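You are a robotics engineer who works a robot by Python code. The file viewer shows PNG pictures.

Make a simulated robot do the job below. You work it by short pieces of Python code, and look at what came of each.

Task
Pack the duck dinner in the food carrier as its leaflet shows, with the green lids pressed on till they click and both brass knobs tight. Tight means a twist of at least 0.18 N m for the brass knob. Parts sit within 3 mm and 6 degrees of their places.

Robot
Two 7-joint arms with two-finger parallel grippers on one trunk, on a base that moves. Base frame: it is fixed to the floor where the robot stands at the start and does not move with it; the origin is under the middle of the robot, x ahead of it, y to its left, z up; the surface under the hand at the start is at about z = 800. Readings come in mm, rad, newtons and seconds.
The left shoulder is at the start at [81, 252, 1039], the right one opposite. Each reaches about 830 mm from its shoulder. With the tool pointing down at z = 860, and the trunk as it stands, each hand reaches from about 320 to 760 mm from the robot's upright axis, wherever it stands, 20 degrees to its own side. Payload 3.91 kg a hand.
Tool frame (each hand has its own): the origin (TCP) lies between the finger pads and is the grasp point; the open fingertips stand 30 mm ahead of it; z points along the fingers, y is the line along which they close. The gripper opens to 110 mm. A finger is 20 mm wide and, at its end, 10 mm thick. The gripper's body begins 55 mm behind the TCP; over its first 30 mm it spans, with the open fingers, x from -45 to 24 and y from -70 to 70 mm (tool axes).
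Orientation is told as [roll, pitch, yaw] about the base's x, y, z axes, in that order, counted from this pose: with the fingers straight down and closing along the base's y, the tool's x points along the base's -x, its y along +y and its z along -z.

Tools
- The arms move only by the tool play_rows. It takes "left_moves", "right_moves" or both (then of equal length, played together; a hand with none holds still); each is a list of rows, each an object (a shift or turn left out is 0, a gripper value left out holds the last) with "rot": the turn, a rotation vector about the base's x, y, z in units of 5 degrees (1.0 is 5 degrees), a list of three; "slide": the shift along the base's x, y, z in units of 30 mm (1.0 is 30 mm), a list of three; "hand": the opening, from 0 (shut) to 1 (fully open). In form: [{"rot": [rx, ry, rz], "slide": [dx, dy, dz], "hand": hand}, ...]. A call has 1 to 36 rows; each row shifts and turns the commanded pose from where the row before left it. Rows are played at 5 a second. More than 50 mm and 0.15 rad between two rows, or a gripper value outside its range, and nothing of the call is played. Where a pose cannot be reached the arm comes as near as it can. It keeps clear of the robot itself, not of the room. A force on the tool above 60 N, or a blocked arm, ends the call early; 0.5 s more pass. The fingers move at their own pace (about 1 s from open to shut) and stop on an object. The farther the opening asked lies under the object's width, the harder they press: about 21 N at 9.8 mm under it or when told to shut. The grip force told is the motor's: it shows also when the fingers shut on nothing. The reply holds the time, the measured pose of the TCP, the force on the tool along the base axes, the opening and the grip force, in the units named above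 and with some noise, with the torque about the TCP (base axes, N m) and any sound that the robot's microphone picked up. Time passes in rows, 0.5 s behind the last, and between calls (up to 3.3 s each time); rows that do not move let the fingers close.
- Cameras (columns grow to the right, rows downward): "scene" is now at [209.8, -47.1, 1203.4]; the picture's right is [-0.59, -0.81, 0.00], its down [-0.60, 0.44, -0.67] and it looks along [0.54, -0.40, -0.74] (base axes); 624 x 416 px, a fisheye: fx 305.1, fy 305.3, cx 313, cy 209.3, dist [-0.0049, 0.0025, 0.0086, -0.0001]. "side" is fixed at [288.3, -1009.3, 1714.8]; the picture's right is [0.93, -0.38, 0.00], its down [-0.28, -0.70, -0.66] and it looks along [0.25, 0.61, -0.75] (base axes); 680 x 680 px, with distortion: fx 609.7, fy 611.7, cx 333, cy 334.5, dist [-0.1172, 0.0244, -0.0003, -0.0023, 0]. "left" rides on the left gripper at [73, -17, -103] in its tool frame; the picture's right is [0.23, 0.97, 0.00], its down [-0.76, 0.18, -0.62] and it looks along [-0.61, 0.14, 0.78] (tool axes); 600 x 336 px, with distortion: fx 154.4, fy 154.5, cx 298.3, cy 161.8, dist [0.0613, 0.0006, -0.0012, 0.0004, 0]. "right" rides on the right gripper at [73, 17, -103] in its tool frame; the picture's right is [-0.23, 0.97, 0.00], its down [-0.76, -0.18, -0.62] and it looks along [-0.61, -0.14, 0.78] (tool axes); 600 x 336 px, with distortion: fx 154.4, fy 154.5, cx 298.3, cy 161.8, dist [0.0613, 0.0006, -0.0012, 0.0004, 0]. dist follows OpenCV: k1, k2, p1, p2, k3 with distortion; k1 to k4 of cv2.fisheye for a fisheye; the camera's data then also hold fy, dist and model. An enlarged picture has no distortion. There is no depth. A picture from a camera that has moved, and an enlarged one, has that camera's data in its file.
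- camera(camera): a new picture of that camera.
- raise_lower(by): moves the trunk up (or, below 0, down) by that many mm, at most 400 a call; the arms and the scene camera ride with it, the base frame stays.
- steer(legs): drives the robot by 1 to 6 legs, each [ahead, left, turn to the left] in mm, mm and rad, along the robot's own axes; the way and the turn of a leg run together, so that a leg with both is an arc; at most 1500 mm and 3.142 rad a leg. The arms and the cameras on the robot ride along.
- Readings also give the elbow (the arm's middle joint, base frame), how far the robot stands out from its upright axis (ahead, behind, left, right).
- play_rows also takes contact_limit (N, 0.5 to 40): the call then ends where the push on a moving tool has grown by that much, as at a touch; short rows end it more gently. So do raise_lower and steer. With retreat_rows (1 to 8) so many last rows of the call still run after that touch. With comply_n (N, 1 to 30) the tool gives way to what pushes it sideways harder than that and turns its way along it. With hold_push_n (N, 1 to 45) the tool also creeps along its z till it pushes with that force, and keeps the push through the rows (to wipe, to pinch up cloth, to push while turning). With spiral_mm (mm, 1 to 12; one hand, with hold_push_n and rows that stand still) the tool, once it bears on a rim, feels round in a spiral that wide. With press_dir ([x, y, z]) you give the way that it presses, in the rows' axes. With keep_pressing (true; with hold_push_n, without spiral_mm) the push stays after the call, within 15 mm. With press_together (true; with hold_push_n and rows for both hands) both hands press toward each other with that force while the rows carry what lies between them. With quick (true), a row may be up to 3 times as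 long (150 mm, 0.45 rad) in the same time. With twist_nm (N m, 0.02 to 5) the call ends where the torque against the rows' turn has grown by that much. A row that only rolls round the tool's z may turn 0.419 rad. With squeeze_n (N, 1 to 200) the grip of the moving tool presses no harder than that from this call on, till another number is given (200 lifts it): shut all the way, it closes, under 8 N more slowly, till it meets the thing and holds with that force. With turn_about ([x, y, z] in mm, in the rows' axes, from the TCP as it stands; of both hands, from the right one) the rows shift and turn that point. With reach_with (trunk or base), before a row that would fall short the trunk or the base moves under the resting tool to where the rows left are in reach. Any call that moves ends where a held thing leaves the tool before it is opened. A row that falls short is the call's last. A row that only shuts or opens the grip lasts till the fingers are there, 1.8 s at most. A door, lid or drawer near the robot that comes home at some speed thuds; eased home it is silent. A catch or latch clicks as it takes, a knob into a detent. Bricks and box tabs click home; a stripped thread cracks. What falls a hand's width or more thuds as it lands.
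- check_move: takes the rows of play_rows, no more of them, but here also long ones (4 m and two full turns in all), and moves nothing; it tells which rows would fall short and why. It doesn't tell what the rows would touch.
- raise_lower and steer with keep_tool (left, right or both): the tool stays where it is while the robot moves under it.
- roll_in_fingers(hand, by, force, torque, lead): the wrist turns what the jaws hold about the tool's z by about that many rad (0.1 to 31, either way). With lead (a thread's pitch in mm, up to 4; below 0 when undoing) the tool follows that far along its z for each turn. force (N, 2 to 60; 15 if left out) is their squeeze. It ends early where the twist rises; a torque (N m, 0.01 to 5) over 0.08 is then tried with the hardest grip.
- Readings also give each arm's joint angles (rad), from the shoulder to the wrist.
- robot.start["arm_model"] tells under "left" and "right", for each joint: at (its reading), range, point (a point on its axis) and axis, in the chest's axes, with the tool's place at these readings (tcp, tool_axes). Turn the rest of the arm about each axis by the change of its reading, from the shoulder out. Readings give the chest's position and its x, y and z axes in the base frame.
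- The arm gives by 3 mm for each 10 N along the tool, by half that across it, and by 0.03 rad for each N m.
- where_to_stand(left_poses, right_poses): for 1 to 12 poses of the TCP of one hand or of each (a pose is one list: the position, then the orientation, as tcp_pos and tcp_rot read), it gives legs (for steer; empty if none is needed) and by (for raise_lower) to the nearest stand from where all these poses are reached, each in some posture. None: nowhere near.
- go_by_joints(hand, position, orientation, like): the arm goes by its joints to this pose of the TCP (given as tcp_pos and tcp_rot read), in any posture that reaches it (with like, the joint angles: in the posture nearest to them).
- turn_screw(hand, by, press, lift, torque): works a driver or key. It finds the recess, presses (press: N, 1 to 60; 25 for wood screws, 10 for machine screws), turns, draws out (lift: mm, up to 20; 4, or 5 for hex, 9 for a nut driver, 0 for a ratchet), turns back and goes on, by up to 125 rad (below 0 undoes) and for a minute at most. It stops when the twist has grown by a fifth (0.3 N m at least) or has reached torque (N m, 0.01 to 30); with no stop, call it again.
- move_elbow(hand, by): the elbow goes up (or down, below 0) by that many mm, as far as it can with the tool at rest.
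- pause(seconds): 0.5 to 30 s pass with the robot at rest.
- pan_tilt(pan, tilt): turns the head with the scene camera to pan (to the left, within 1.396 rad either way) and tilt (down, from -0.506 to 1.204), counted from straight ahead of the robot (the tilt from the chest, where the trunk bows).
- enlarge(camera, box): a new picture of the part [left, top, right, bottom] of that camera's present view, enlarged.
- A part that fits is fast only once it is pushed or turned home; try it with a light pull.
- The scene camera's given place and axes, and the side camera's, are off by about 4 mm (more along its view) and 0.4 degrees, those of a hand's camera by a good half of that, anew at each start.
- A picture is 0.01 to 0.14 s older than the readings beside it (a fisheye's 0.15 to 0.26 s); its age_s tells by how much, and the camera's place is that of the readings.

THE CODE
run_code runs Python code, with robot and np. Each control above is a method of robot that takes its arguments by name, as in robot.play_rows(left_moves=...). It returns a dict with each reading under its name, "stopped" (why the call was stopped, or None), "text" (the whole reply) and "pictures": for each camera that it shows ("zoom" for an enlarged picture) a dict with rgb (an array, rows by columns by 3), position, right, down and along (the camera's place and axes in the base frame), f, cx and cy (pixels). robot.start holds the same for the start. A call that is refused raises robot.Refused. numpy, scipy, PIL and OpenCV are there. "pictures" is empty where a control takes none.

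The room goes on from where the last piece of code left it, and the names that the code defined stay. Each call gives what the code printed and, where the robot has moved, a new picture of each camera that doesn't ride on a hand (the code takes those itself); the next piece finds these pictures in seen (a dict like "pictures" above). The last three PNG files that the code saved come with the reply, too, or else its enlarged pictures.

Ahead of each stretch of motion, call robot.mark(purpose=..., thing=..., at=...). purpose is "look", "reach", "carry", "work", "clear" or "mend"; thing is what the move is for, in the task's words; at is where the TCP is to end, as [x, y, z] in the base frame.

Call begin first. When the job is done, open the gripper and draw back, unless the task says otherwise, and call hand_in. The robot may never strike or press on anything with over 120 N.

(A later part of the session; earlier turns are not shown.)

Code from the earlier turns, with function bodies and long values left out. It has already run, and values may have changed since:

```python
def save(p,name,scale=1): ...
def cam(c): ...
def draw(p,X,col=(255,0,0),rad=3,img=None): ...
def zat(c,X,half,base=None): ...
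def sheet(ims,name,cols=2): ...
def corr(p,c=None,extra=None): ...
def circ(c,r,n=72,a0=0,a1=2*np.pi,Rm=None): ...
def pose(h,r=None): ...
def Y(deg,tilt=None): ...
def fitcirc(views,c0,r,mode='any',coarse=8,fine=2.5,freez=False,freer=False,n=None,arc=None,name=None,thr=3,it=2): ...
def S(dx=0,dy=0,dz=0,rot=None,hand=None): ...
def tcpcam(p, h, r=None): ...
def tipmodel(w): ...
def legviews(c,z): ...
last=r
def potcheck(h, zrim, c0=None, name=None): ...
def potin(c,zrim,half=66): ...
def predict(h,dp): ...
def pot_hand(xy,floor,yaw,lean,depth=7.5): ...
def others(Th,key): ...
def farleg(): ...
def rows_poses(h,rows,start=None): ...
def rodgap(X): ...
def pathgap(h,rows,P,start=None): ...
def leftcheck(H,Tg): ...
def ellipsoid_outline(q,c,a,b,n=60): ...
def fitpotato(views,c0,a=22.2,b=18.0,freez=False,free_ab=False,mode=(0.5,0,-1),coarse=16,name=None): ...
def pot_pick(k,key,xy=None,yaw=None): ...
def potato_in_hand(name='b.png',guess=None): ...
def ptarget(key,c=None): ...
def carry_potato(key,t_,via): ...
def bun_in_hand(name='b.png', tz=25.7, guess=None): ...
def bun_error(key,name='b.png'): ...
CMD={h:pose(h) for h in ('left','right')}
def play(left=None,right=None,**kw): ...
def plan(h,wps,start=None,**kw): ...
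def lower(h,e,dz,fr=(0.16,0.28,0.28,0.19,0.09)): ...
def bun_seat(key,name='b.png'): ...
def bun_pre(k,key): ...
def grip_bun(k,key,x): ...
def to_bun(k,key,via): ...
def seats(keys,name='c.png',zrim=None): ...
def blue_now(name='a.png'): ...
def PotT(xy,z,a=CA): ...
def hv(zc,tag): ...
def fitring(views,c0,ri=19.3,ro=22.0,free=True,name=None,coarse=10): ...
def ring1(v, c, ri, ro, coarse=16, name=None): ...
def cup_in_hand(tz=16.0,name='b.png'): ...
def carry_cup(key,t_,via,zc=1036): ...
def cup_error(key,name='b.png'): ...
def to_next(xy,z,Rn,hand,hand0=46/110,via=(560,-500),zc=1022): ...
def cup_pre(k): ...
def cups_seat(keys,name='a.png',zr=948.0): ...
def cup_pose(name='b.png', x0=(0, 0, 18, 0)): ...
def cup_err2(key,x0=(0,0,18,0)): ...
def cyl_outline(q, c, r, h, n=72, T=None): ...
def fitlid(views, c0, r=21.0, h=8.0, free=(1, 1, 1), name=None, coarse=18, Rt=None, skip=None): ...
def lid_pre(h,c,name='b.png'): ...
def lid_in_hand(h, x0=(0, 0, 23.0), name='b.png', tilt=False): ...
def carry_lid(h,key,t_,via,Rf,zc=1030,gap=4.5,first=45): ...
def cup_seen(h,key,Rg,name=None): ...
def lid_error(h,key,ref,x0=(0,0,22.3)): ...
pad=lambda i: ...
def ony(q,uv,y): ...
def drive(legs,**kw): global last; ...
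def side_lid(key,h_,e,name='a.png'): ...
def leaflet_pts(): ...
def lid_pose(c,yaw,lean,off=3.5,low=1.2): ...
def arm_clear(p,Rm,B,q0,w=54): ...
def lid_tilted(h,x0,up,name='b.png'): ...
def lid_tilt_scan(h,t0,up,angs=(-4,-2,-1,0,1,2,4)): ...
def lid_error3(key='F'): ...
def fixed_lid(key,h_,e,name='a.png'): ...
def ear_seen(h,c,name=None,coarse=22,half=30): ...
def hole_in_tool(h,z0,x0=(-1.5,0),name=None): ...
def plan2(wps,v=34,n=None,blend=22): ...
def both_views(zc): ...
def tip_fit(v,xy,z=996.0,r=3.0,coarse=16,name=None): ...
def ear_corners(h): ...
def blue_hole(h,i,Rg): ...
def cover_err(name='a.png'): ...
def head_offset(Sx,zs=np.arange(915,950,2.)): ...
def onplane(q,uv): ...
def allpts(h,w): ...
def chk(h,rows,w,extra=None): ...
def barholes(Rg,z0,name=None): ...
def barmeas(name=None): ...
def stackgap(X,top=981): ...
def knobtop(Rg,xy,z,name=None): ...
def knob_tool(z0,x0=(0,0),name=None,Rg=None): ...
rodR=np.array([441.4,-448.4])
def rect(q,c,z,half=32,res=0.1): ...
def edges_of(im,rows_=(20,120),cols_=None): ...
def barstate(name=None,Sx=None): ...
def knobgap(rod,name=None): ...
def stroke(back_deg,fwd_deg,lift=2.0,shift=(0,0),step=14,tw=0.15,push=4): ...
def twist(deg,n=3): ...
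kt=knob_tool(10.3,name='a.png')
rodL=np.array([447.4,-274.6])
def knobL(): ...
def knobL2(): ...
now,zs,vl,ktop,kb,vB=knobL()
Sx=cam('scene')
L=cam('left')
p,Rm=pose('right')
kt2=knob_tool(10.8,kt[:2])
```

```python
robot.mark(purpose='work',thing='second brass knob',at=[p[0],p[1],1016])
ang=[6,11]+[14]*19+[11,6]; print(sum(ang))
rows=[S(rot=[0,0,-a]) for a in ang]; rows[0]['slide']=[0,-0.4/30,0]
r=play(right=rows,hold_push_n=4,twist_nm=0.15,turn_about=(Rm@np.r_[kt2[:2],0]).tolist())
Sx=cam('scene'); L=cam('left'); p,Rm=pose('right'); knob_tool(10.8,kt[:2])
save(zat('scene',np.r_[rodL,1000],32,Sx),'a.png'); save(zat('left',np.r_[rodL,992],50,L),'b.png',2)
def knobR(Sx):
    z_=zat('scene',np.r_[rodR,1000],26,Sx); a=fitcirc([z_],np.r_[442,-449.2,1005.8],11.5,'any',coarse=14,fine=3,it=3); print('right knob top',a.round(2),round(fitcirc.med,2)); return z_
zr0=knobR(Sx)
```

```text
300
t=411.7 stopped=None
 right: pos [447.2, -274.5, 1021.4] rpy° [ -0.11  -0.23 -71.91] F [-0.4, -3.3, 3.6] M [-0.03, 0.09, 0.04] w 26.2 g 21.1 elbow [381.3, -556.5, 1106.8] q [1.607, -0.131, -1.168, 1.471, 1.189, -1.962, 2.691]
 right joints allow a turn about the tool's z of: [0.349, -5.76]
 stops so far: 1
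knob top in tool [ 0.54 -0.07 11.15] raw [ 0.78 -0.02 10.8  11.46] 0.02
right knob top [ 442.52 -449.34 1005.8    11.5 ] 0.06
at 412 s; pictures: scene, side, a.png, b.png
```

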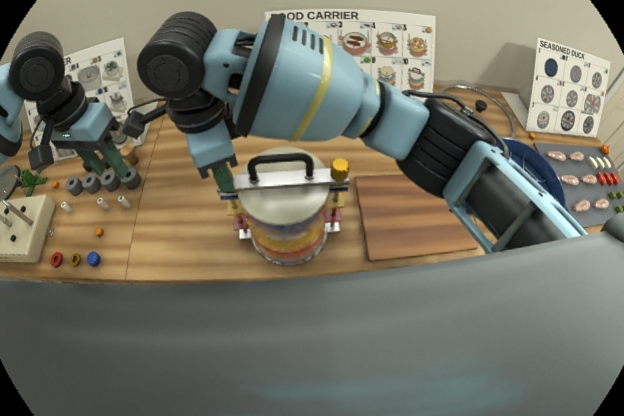

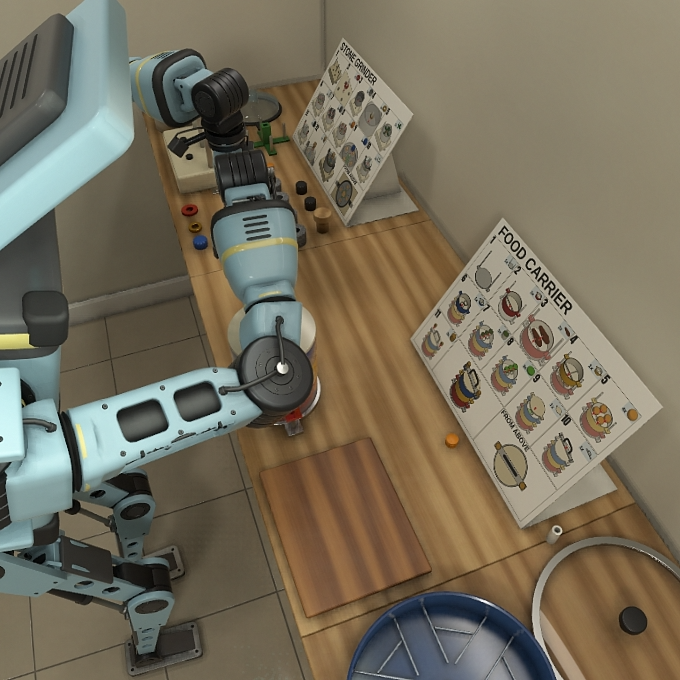

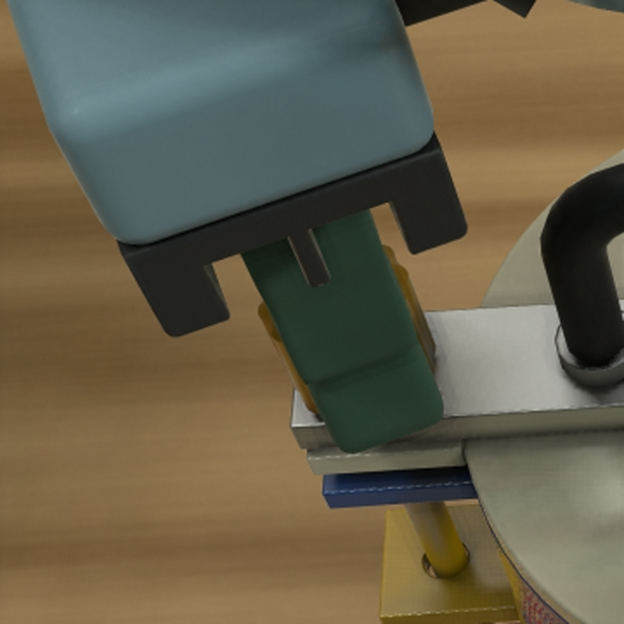

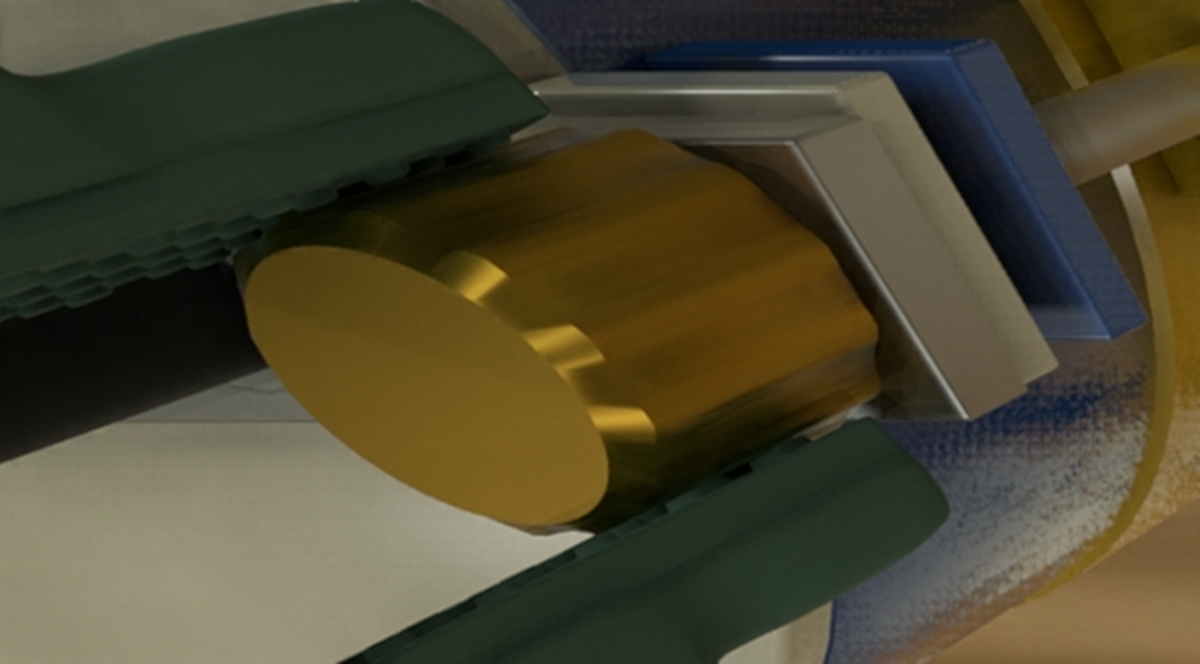

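```python
r=stroke(298,298,lift=0.5,shift=(0,-0.2),step=14,tw=0.15)
Sx=cam('scene'); L=cam('left'); p,Rm=pose('right')
save(zat('left',np.r_[rodL,992],50,L),'b.png',2); z_=knobR(Sx)
```

```text
t=415.8 stopped=None
 right: pos [447.6, -274.7, 1019.8] rpy° [   0.06    0.11 -133.96] F [0.5, 0.6, -1.0] M [0.03, 0.02, 0.02] w 34.1 g 0.1 elbow [394.3, -579.4, 1187.1] q [1.885, -0.059, -1.491, 1.473, 1.524, -1.649, -2.438]
 right joints allow a turn about the tool's z of: [5.411, -0.524]
 stops so far: 1
knob top in tool [-0.72  0.13  8.75] raw [-1.23  0.02  9.5  11.58] 0.03
t=416.5 stopped=None
 right: pos [447.7, -274.8, 1020.3] rpy° [   0.06    0.11 -133.84] F [0.6, -0.4, 0.2] M [-0.02, -0.08, 0.0] w 26.2 g 21.4 elbow [394.3, -579.4, 1187.1] q [1.885, -0.059, -1.489, 1.473, 1.525, -1.651, -2.44]
 right joints allow a turn about the tool's z of: [5.411, -0.524]
 stops so far: 1
knob top in tool [-0.55  0.01  9.02] raw [-0.88 -0.05  9.5  11.55] 0.03
t=421.6 stopped=None
 right: pos [446.2, -274.3, 1017.7] rpy° [  0.     0.17 -72.19] F [1.3, -0.8, 2.4] M [0.04, 0.02, 0.05] w 26.2 g 20.9 elbow [382.0, -554.6, 1101.5] q [1.588, -0.133, -1.159, 1.477, 1.168, -1.965, 2.693]
 right joints allow a turn about the tool's z of: [0.349, -5.76]
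 stops so far: 1
turned 298.3
right knob top [ 442.41 -449.47 1005.8    11.5 ] 0.03
at 422 s; pictures: scene, side, b.png
```

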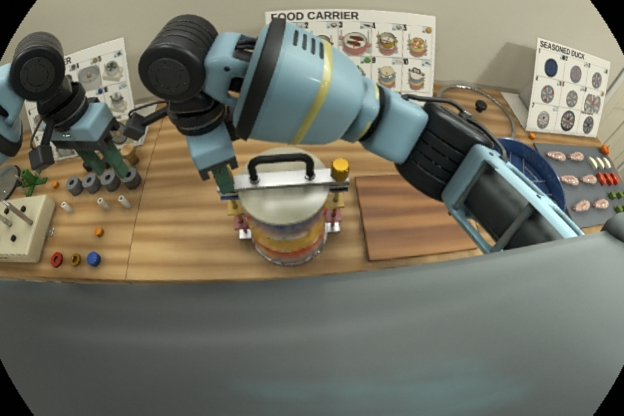

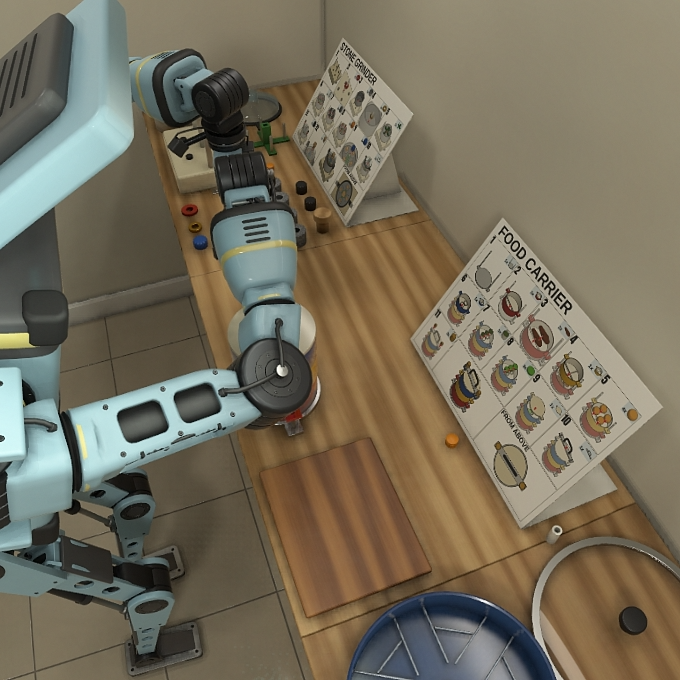

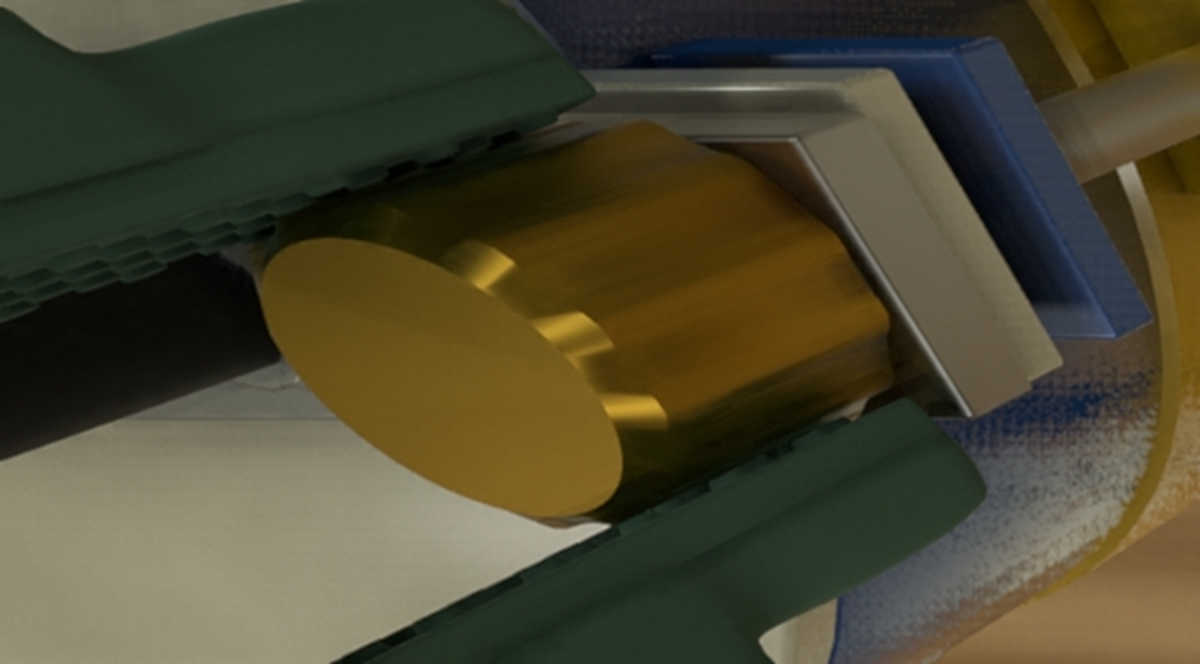

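```python
r=stroke(298,298,lift=1.5,shift=(0,0),step=13,tw=0.15)
Sx=cam('scene'); L=cam('left'); p,Rm=pose('right')
vl=tcpcam(zat('left',np.r_[rodL,992],50,L),'left'); save(vl,'b.png',2); z_=knobR(Sx)
c=fitcirc([vl],np.r_[447.5,-277.5,1007],11.5,'any',coarse=24,fine=3,it=3); print('left cam knob top',c.round(2),fitcirc.med)
sheet([zr0,z_],'a.png')
```

```text
t=425.2 stopped=None
 right: pos [446.1, -274.2, 1017.9] rpy° [   0.06   -0.11 -133.61] F [0.3, -1.2, -0.4] M [0.01, 0.01, -0.03] w 34.2 g 0.0 elbow [400.5, -576.8, 1188.0] q [1.89, -0.061, -1.492, 1.475, 1.529, -1.649, -2.44]
 right joints allow a turn about the tool's z of: [5.411, -0.524]
 stops so far: 1
knob top in tool [-0.17  0.86  9.49] raw [-0.18  0.86  9.5  11.5 ] 0.03
t=425.9 stopped=None
 right: pos [446.7, -274.8, 1017.8] rpy° [   0.06   -0.11 -133.61] F [-0.6, 1.4, 0.4] M [0.03, -0.06, 0.02] w 26.5 g 21.1 elbow [400.5, -576.8, 1188.0] q [1.89, -0.058, -1.492, 1.477, 1.529, -1.649, -2.442]
 right joints allow a turn about the tool's z of: [5.411, -0.524]
 stops so far: 1
knob top in tool [-0.3  -0.03  9.5 ] raw [-0.3  -0.03  9.5  11.5 ] 0.03
t=431.1 stopped=None
 right: pos [446.9, -275.6, 1016.5] rpy° [ -0.06  -0.11 -71.91] F [0.7, -0.1, 2.3] M [0.01, -0.03, 0.01] w 26.1 g 20.9 elbow [377.4, -555.9, 1102.2] q [1.597, -0.127, -1.168, 1.48, 1.176, -1.96, 2.693]
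 right joints allow a turn about the tool's z of: [0.349, -5.76]
 stops so far: 1
turned 298.3
right knob top [ 442.48 -449.45 1005.8    11.5 ] 0.04
left cam knob top [ 447.33 -276.39 1007.     11.5 ] 0.0776813326526895
at 432 s; pictures: scene, side, b.png, a.png
```

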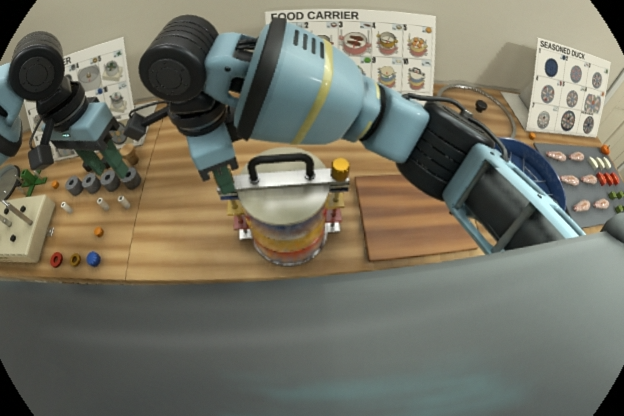

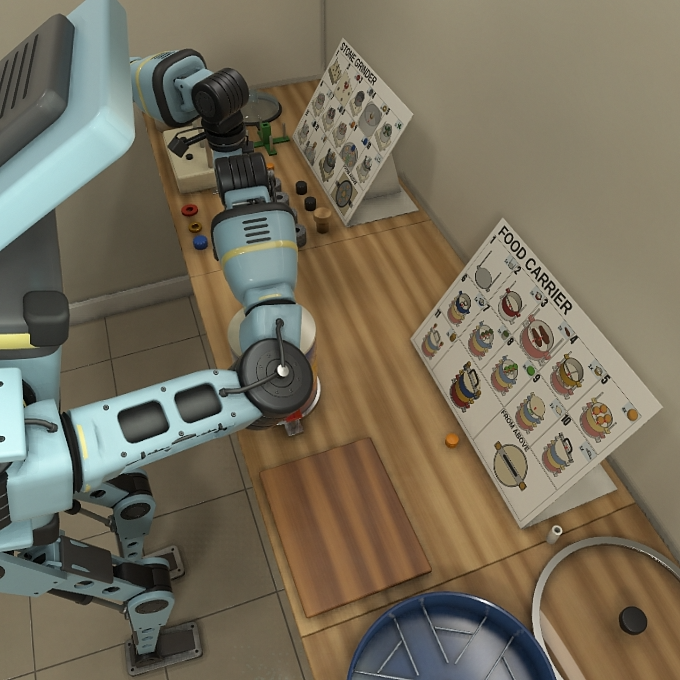

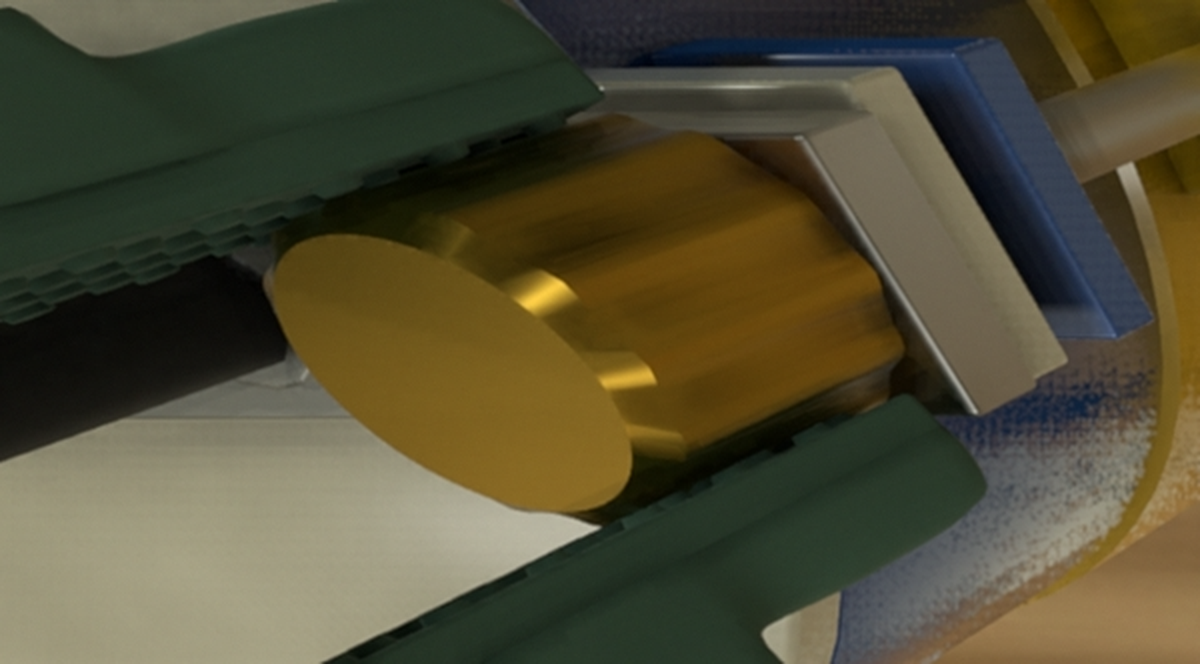

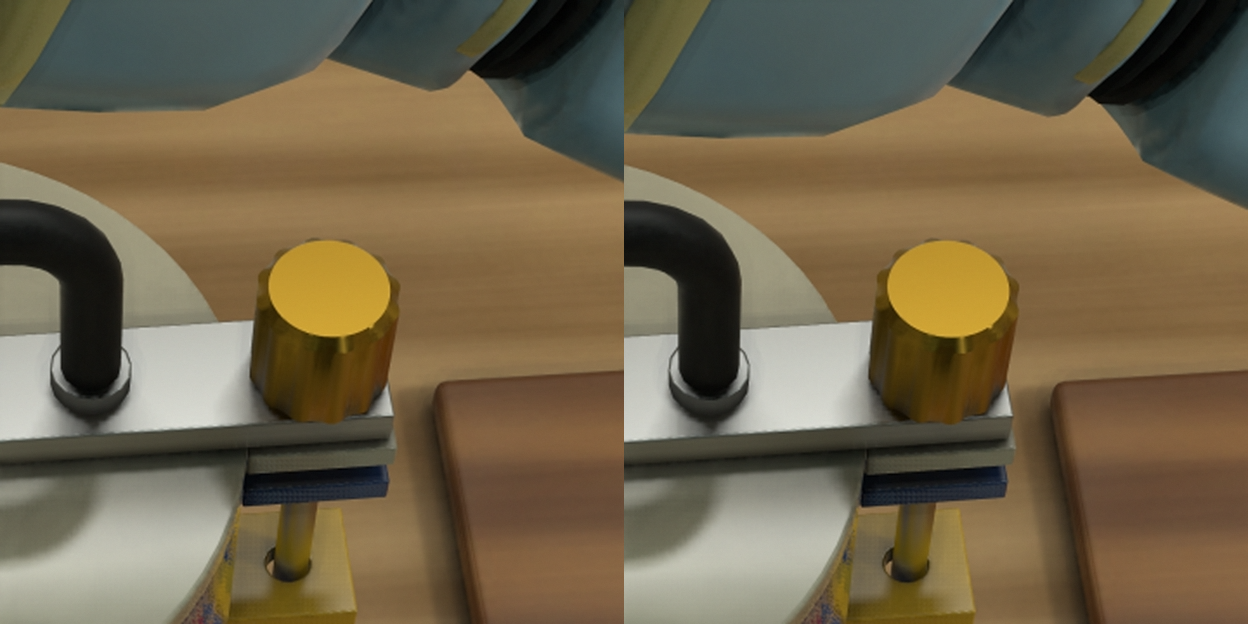

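```python
n=13; back=[10]+[(298-20)/n]*n+[10]
play(right=[S(dz=1.5,hand=0.31)]+[S(rot=[0,0,a]) for a in back])
k=knob_tool(9.5,(0,0)); p,Rm=pose('right'); e=(Rm@np.r_[k[:2],0])[:2]*0.8
if np.linalg.norm(e)<0.4: e=e*0
assert np.linalg.norm(e)<2.5
play(right=[S(e[0],e[1],0,hand=0.28),S(hand=0)])
k=knob_tool(9.5,(0,0)); p,Rm=pose('right'); y0=np.degrees(last['right_tcp_rot'][2])
vb=zat('right',p-[0,0,18],40,cam('right'))
ang=[6,11]+[14]*12+[11,8,6]+[4.4]*19; print(len(ang),sum(ang))
r=play(right=[S(rot=[0,0,-a]) for a in ang],hold_push_n=3,twist_nm=0.26,turn_about=(Rm@np.r_[k[:2],0]).tolist())
print('turned',round((y0-np.degrees(last['right_tcp_rot'][2]))%360,1))
Sx=cam('scene'); L=cam('left'); p,Rm=pose('right')
va=zat('right',p-[0,0,18],40,cam('right')); sheet([vb,va],'a.png',1)
vl=tcpcam(zat('left',np.r_[rodL,992],50,L),'left'); save(vl,'b.png',2); z_=knobR(Sx)
```

```text
t=435.7 stopped=None
 right: pos [446.3, -273.4, 1015.8] rpy° [   0.      0.17 -134.19] F [0.3, -0.8, 0.3] M [-0.01, 0.0, -0.02] w 33.8 g 0.0 elbow [398.7, -577.7, 1186.7] q [1.894, -0.059, -1.494, 1.478, 1.529, -1.644, -2.431]
 right joints allow a turn about the tool's z of: [5.411, -0.524]
 stops so far: 1
knob top in tool [-0.62  0.51  8.67] raw [-1.19  0.4   9.5  11.59] 0.02
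t=436.5 stopped=None
 right: pos [447.2, -275.1, 1015.5] rpy° [   0.      0.17 -134.07] F [-0.5, 1.3, -0.3] M [-0.01, -0.03, 0.01] w 26.5 g 20.8 elbow [396.9, -579.7, 1182.8] q [1.894, -0.056, -1.492, 1.484, 1.529, -1.646, -2.431]
 right joints allow a turn about the tool's z of: [5.411, -0.524]
 stops so far: 1
knob top in tool [ 0.26 -0.01  8.58] raw [-0.36 -0.14  9.5  11.59] 0.02
36 293.6
t=438.5 stopped=stopped in row 6 (right hand): the torque grew by the amount asked; the commanded pose is now the measured one
 right: pos [446.5, -275.2, 1016.1] rpy° [ -0.06   0.29 179.91] F [0.5, 0.2, 0.1] M [0.02, -0.04, 0.03] w 25.8 g 20.9 elbow [398.1, -581.0, 1172.1] q [1.859, -0.058, -1.457, 1.485, 1.489, -1.679, -1.63]
 right joints allow a turn about the tool's z of: [4.712, -1.222]
 stops so far: 1
 stopped in row 6 (right hand): the torque grew by the amount asked; the commanded pose is now the measured one
turned 46.0
right knob top [ 442.54 -449.39 1005.8    11.5 ] 0.05
at 439 s; pictures: scene, side, a.png, b.png
```

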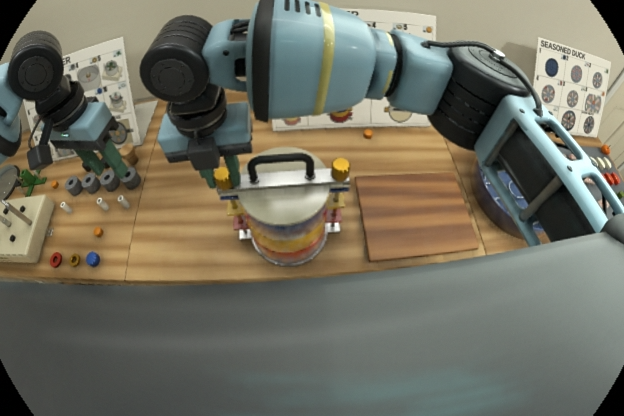

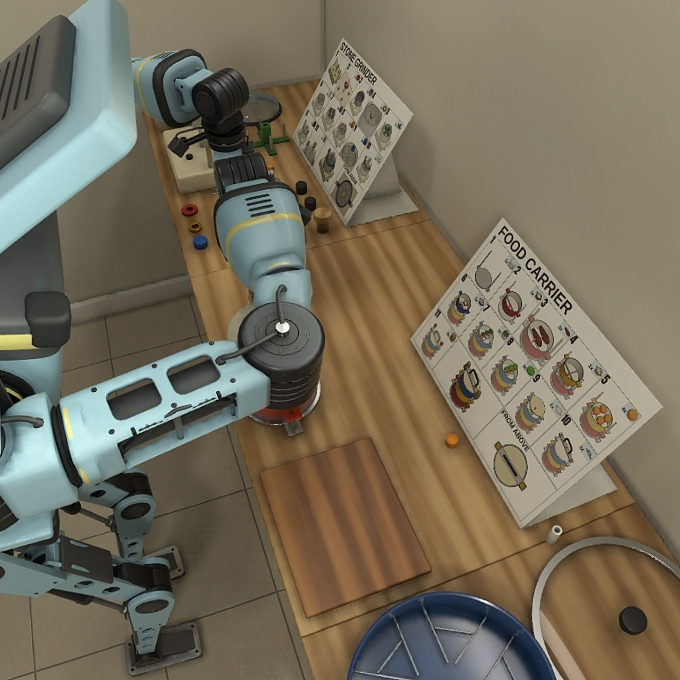

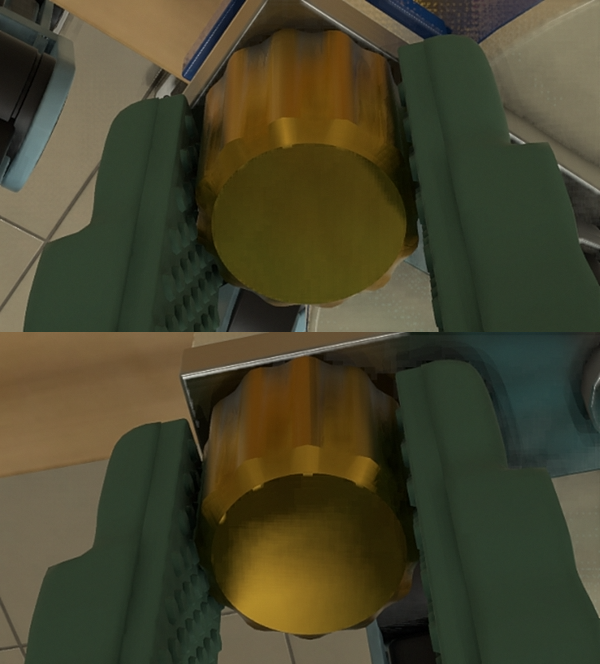

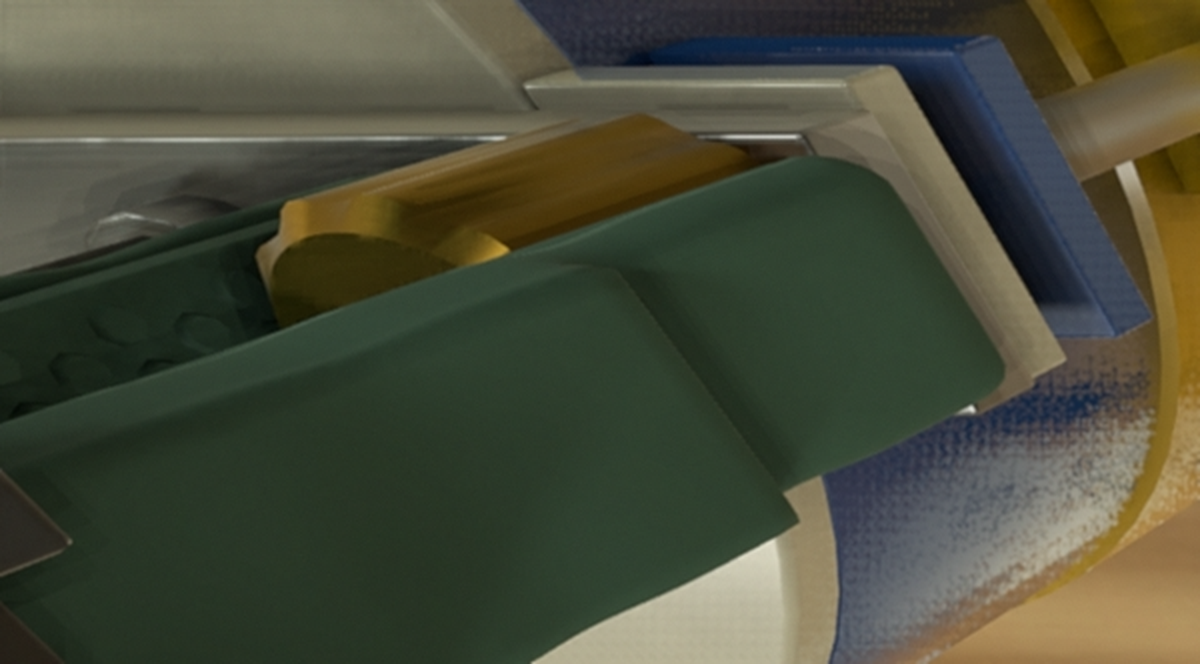

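```python
y0=np.degrees(last['right_tcp_rot'][2])
r=play(right=[S(rot=[0,0,-1.5])]*24,twist_nm=0.26)
print('turned',round((y0-np.degrees(last['right_tcp_rot'][2]))%360,1))
p,Rm=pose('right'); vc=zat('right',p-[0,0,18],40,cam('right')); sheet([va,vc],'a.png',1)
Sx=cam('scene'); z_=knobR(Sx)
```

```text
t=439.4 stopped=stopped in row 3 (right hand): the torque grew by the amount asked; the commanded pose is now the measured one
 right: pos [446.5, -275.2, 1016.1] rpy° [ -0.06   0.17 179.11] F [-0.7, -0.4, -0.2] M [-0.06, 0.03, -0.01] w 25.8 g 21.6 elbow [398.1, -581.0, 1172.1] q [1.857, -0.058, -1.456, 1.485, 1.487, -1.679, -1.616]
 right joints allow a turn about the tool's z of: [4.712, -1.396]
 stops so far: 1
 stopped in row 3 (right hand): the torque grew by the amount asked; the commanded pose is now the measured one
turned 0.8
right knob top [ 442.57 -449.4  1005.8    11.5 ] 0.05
at 440 s; pictures: scene, side, a.png
```

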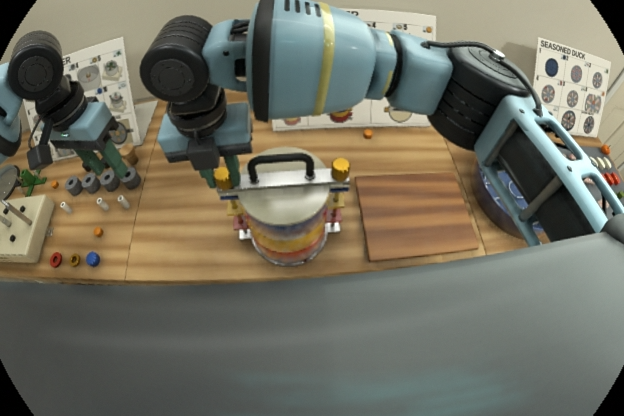

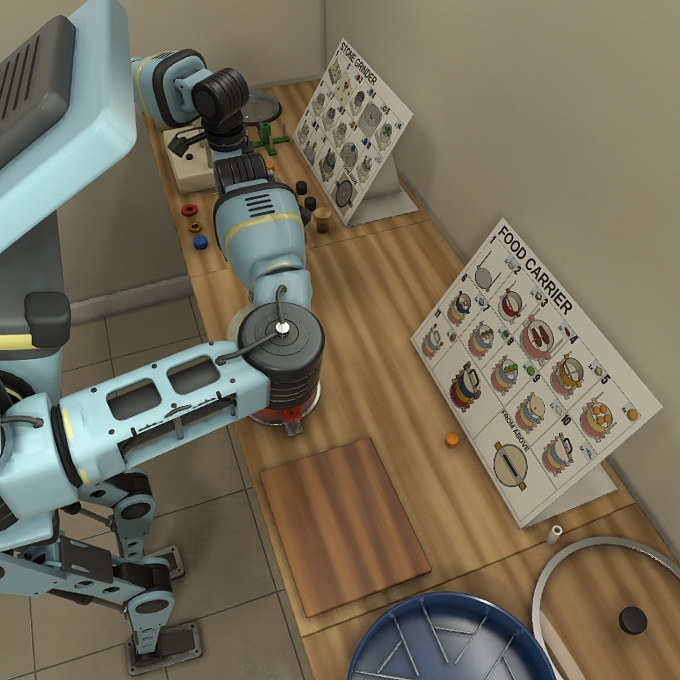

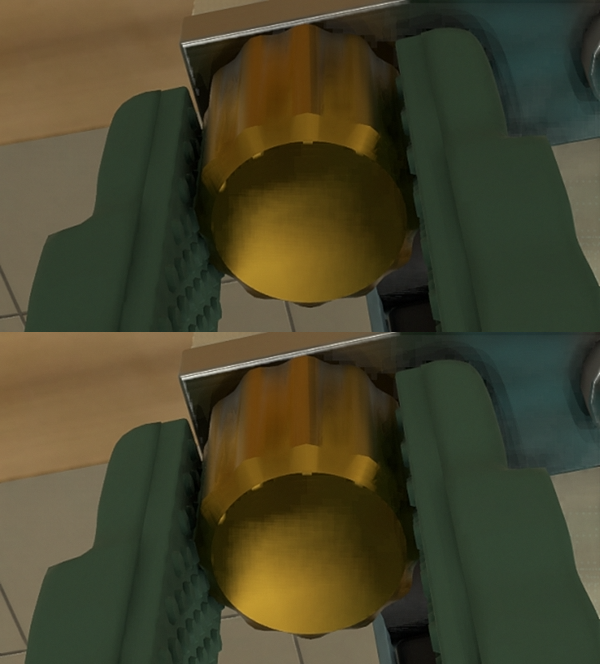

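```python
r=play(right=[S(rot=[0,0,-2])]*4)
p,Rm=pose('right'); vd=zat('right',p-[0,0,18],40,cam('right')); sheet([vc,vd],'a.png',1)
Sx=cam('scene'); z_=knobR(Sx); print([l for l in r['text'].split('\n') if 'heard' in l or 'sound' in l or 'crack' in l])
```

```text
t=440.7 stopped=None
 right: pos [446.6, -275.2, 1016.2] rpy° [ -0.23   0.23 171.6 ] F [0.1, 0.8, 1.0] M [0.03, -0.03, 0.17] w 26.3 g 21.1 elbow [400.8, -579.8, 1170.8] q [1.854, -0.059, -1.45, 1.485, 1.482, -1.686, -1.485]
 right joints allow a turn about the tool's z of: [4.538, -1.396]
 stops so far: 1
right knob top [ 442.52 -449.39 1005.8    11.5 ] 0.05
[]
at 441 s; pictures: scene, side, a.png
```

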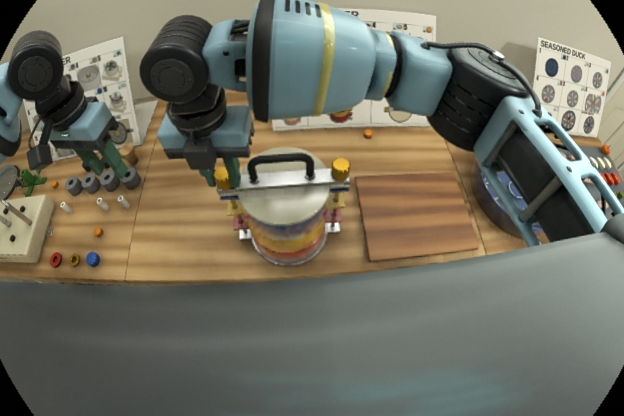

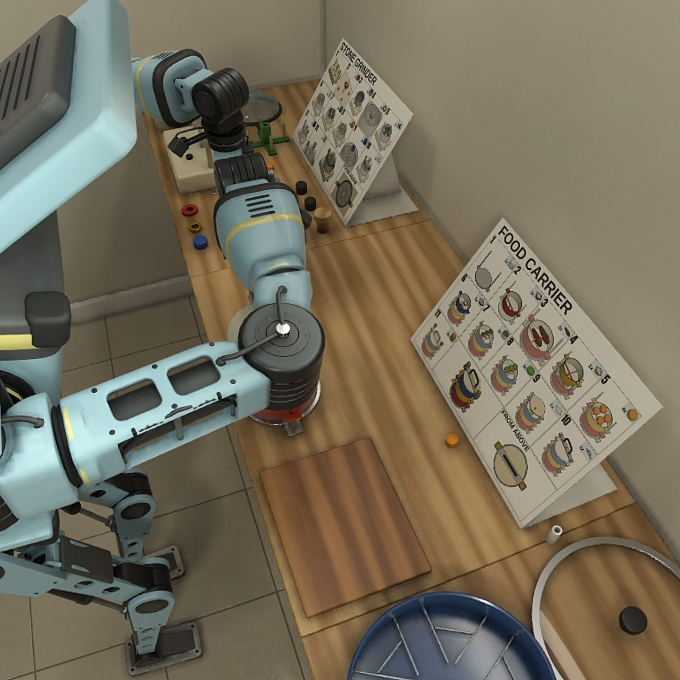

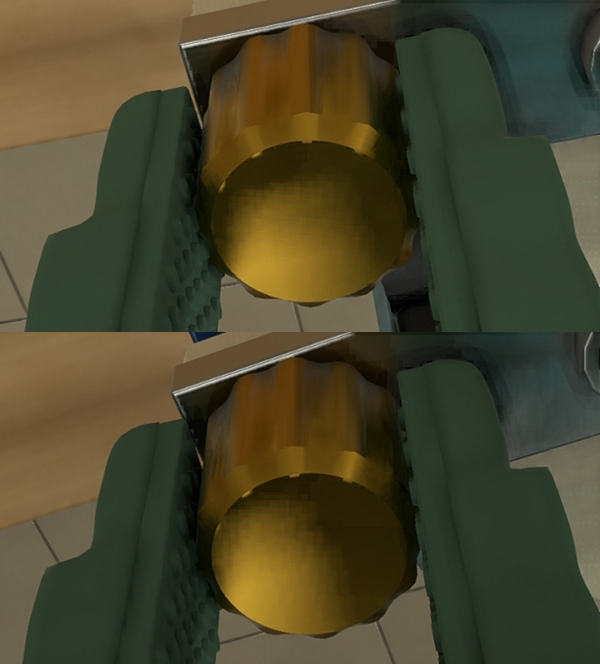

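```python
p0,R0c=CMD['right']
rows=[S(hand=0.31)]+plan('right',[((p0[0],p0[1],1080),R0c,0.33),((447,-310,1100),R0c,0.45),((470,-620,1085),Y(150),0.6)],v=38,blend=14,hand0=0.31)
chk('right',rows,35); t_=robot.check_move(right_moves=rows)['text']; print(t_)
print(np.round([T[:3,3] for T in rows_poses('right',rows,CMD['right'])[3::4]],0)[:7])
if 'every row' in t_:
    robot.mark(purpose='clear',thing='second brass knob',at=[470,-620,1085])
    r=play(right=rows)
    Sx=cam('scene'); L=cam('left'); Rg=cam('right'); Sd=cam('side')
    zs=zat('scene',np.array([444,-362,945.]),80,Sx); zd=zat('side',np.array([444,-362,930.]),85,Sd)
    sheet([zs,zd],'a.png'); sheet([L,Rg],'b.png',1)
```

```text
right stack [  1.  -1.   3.   7.  28.  34.  32.  31.  32.  47.  72.  93. 118. 139.] 
 leaflet [325. 332. 347. 358. 361. 357. 354. 349. 344. 339. 334. 329. 325. 323.] 
 forearm [136, 148, 173, 193, 197, 192, 193, 197, 203, 213, 228, 246, 260, 267] q end [ 1.87  0.87 -1.24  1.94  1.64 -1.85 -1.57] 5.252575919861313e-07
every row is in reach
[[ 446. -275. 1016.]
 [ 446. -275. 1030.]
 [ 446. -275. 1062.]
 [ 447. -291. 1089.]
 [ 448. -324. 1099.]
 [ 451. -359. 1098.]
 [ 453. -395. 1096.]]
t=444.7 stopped=None
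 right: pos [471.0, -619.5, 1084.5] rpy° [  0.06   0.06 150.29] F [-0.5, -0.5, -0.5] M [0.0, -0.01, 0.01] w 66.2 g 0.1 elbow [291.8, -864.2, 1214.0] q [1.998, 0.885, -1.41, 1.934, 1.691, -1.756, -1.583]
 right joints allow a turn about the tool's z of: [4.538, -1.396]
 stops so far: 1
at 445 s; pictures: scene, side, a.png, b.png
```

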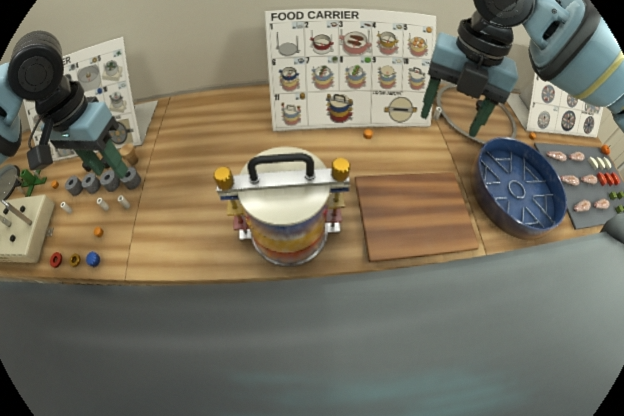

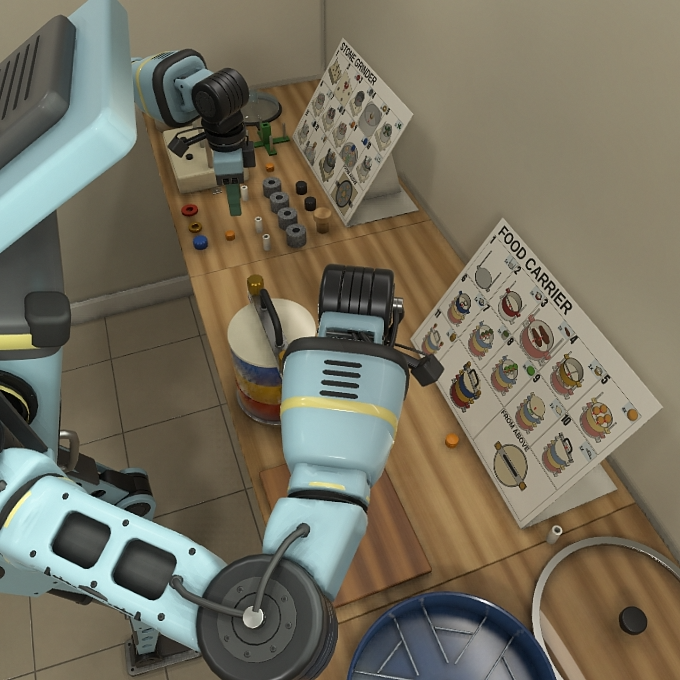

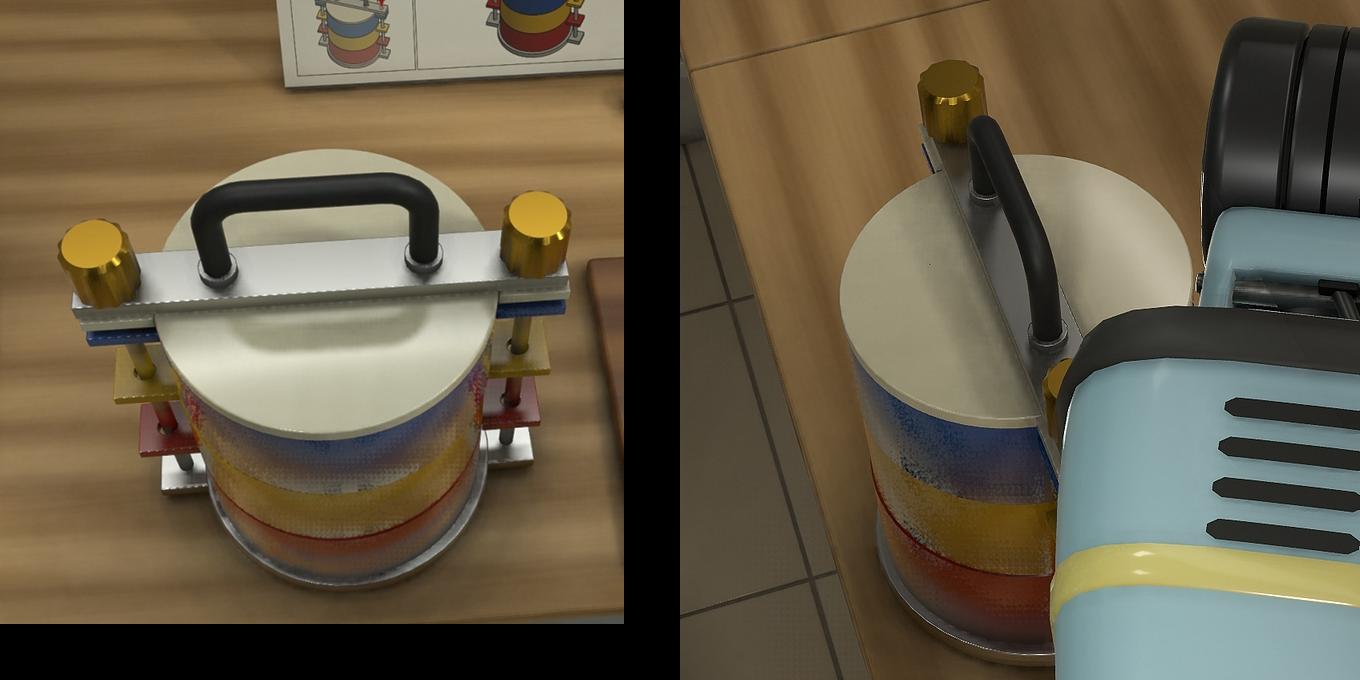

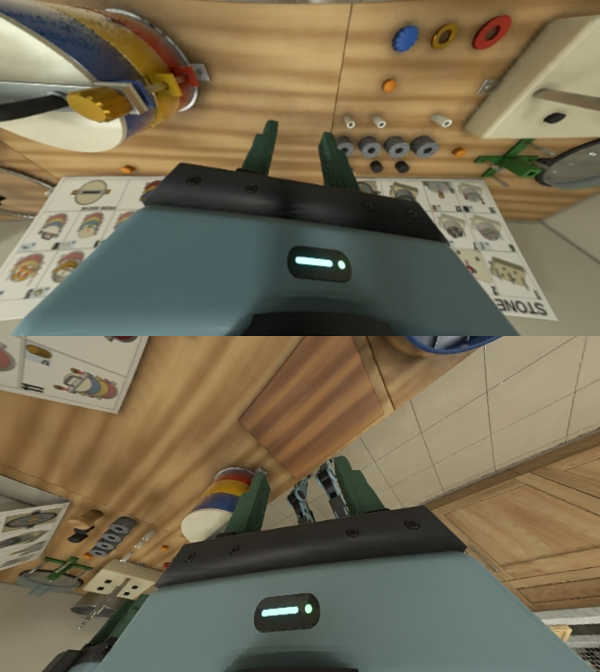

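```python
zl_=zat('scene',np.r_[rodL,995],26,Sx); a=fitcirc([zl_],np.r_[447.5,-274.9,1005.8],11.5,'any',coarse=14,fine=3,it=3); print('head left knob',a.round(2),round(fitcirc.med,2))
zr_=knobR(Sx)
zk=zat('side',np.r_[rodL,995],26,Sd); b=fitcirc([zk],np.r_[447.3,-273.6,1005.8],11.5,'any',coarse=14,fine=3,it=3); print('side left knob',b.round(2),round(fitcirc.med,2))
vl=tcpcam(zat('left',np.r_[rodL,990],50,L),'left'); c=fitcirc([vl],np.r_[447.5,-277.5,1005.8],11.5,'any',coarse=24,fine=3,it=3); print('left cam knob',c.round(2),round(fitcirc.med,2))
zc=zat('scene',np.array([444,-362,965.]),72,Sx); x=fitcirc([zc],[443.5,-362.5,972],71.75,'any',coarse=10,fine=3,it=3); print('cover head',x.round(2),round(fitcirc.med,2))
x=fitcirc([zd],[443.5,-362.5,972],71.75,'any',coarse=10,fine=3,it=3); print('cover side',x.round(2),round(fitcirc.med,2))
sheet([zl_,zr_],'a.png'); save(vl,'b.png',2)
sheet([zat('scene',np.array([446,-275,890.]),34,Sx),zat('scene',np.array([441,-448,890.]),34,Sx)],'c.png')
```

```text
head left knob [ 447.51 -275.   1005.8    11.5 ] 0.07
right knob top [ 442.53 -449.66 1005.8    11.5 ] 0.05
side left knob [ 446.78 -273.53 1005.8    11.5 ] 0.04
left cam knob [ 447.71 -277.97 1005.8    11.5 ] 0.13
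cover head [ 444.26 -363.23  972.     71.75] 0.2
cover side [ 443.71 -362.24  972.     71.75] 0.12
at 445 s; pictures: a.png, b.png, c.png
```

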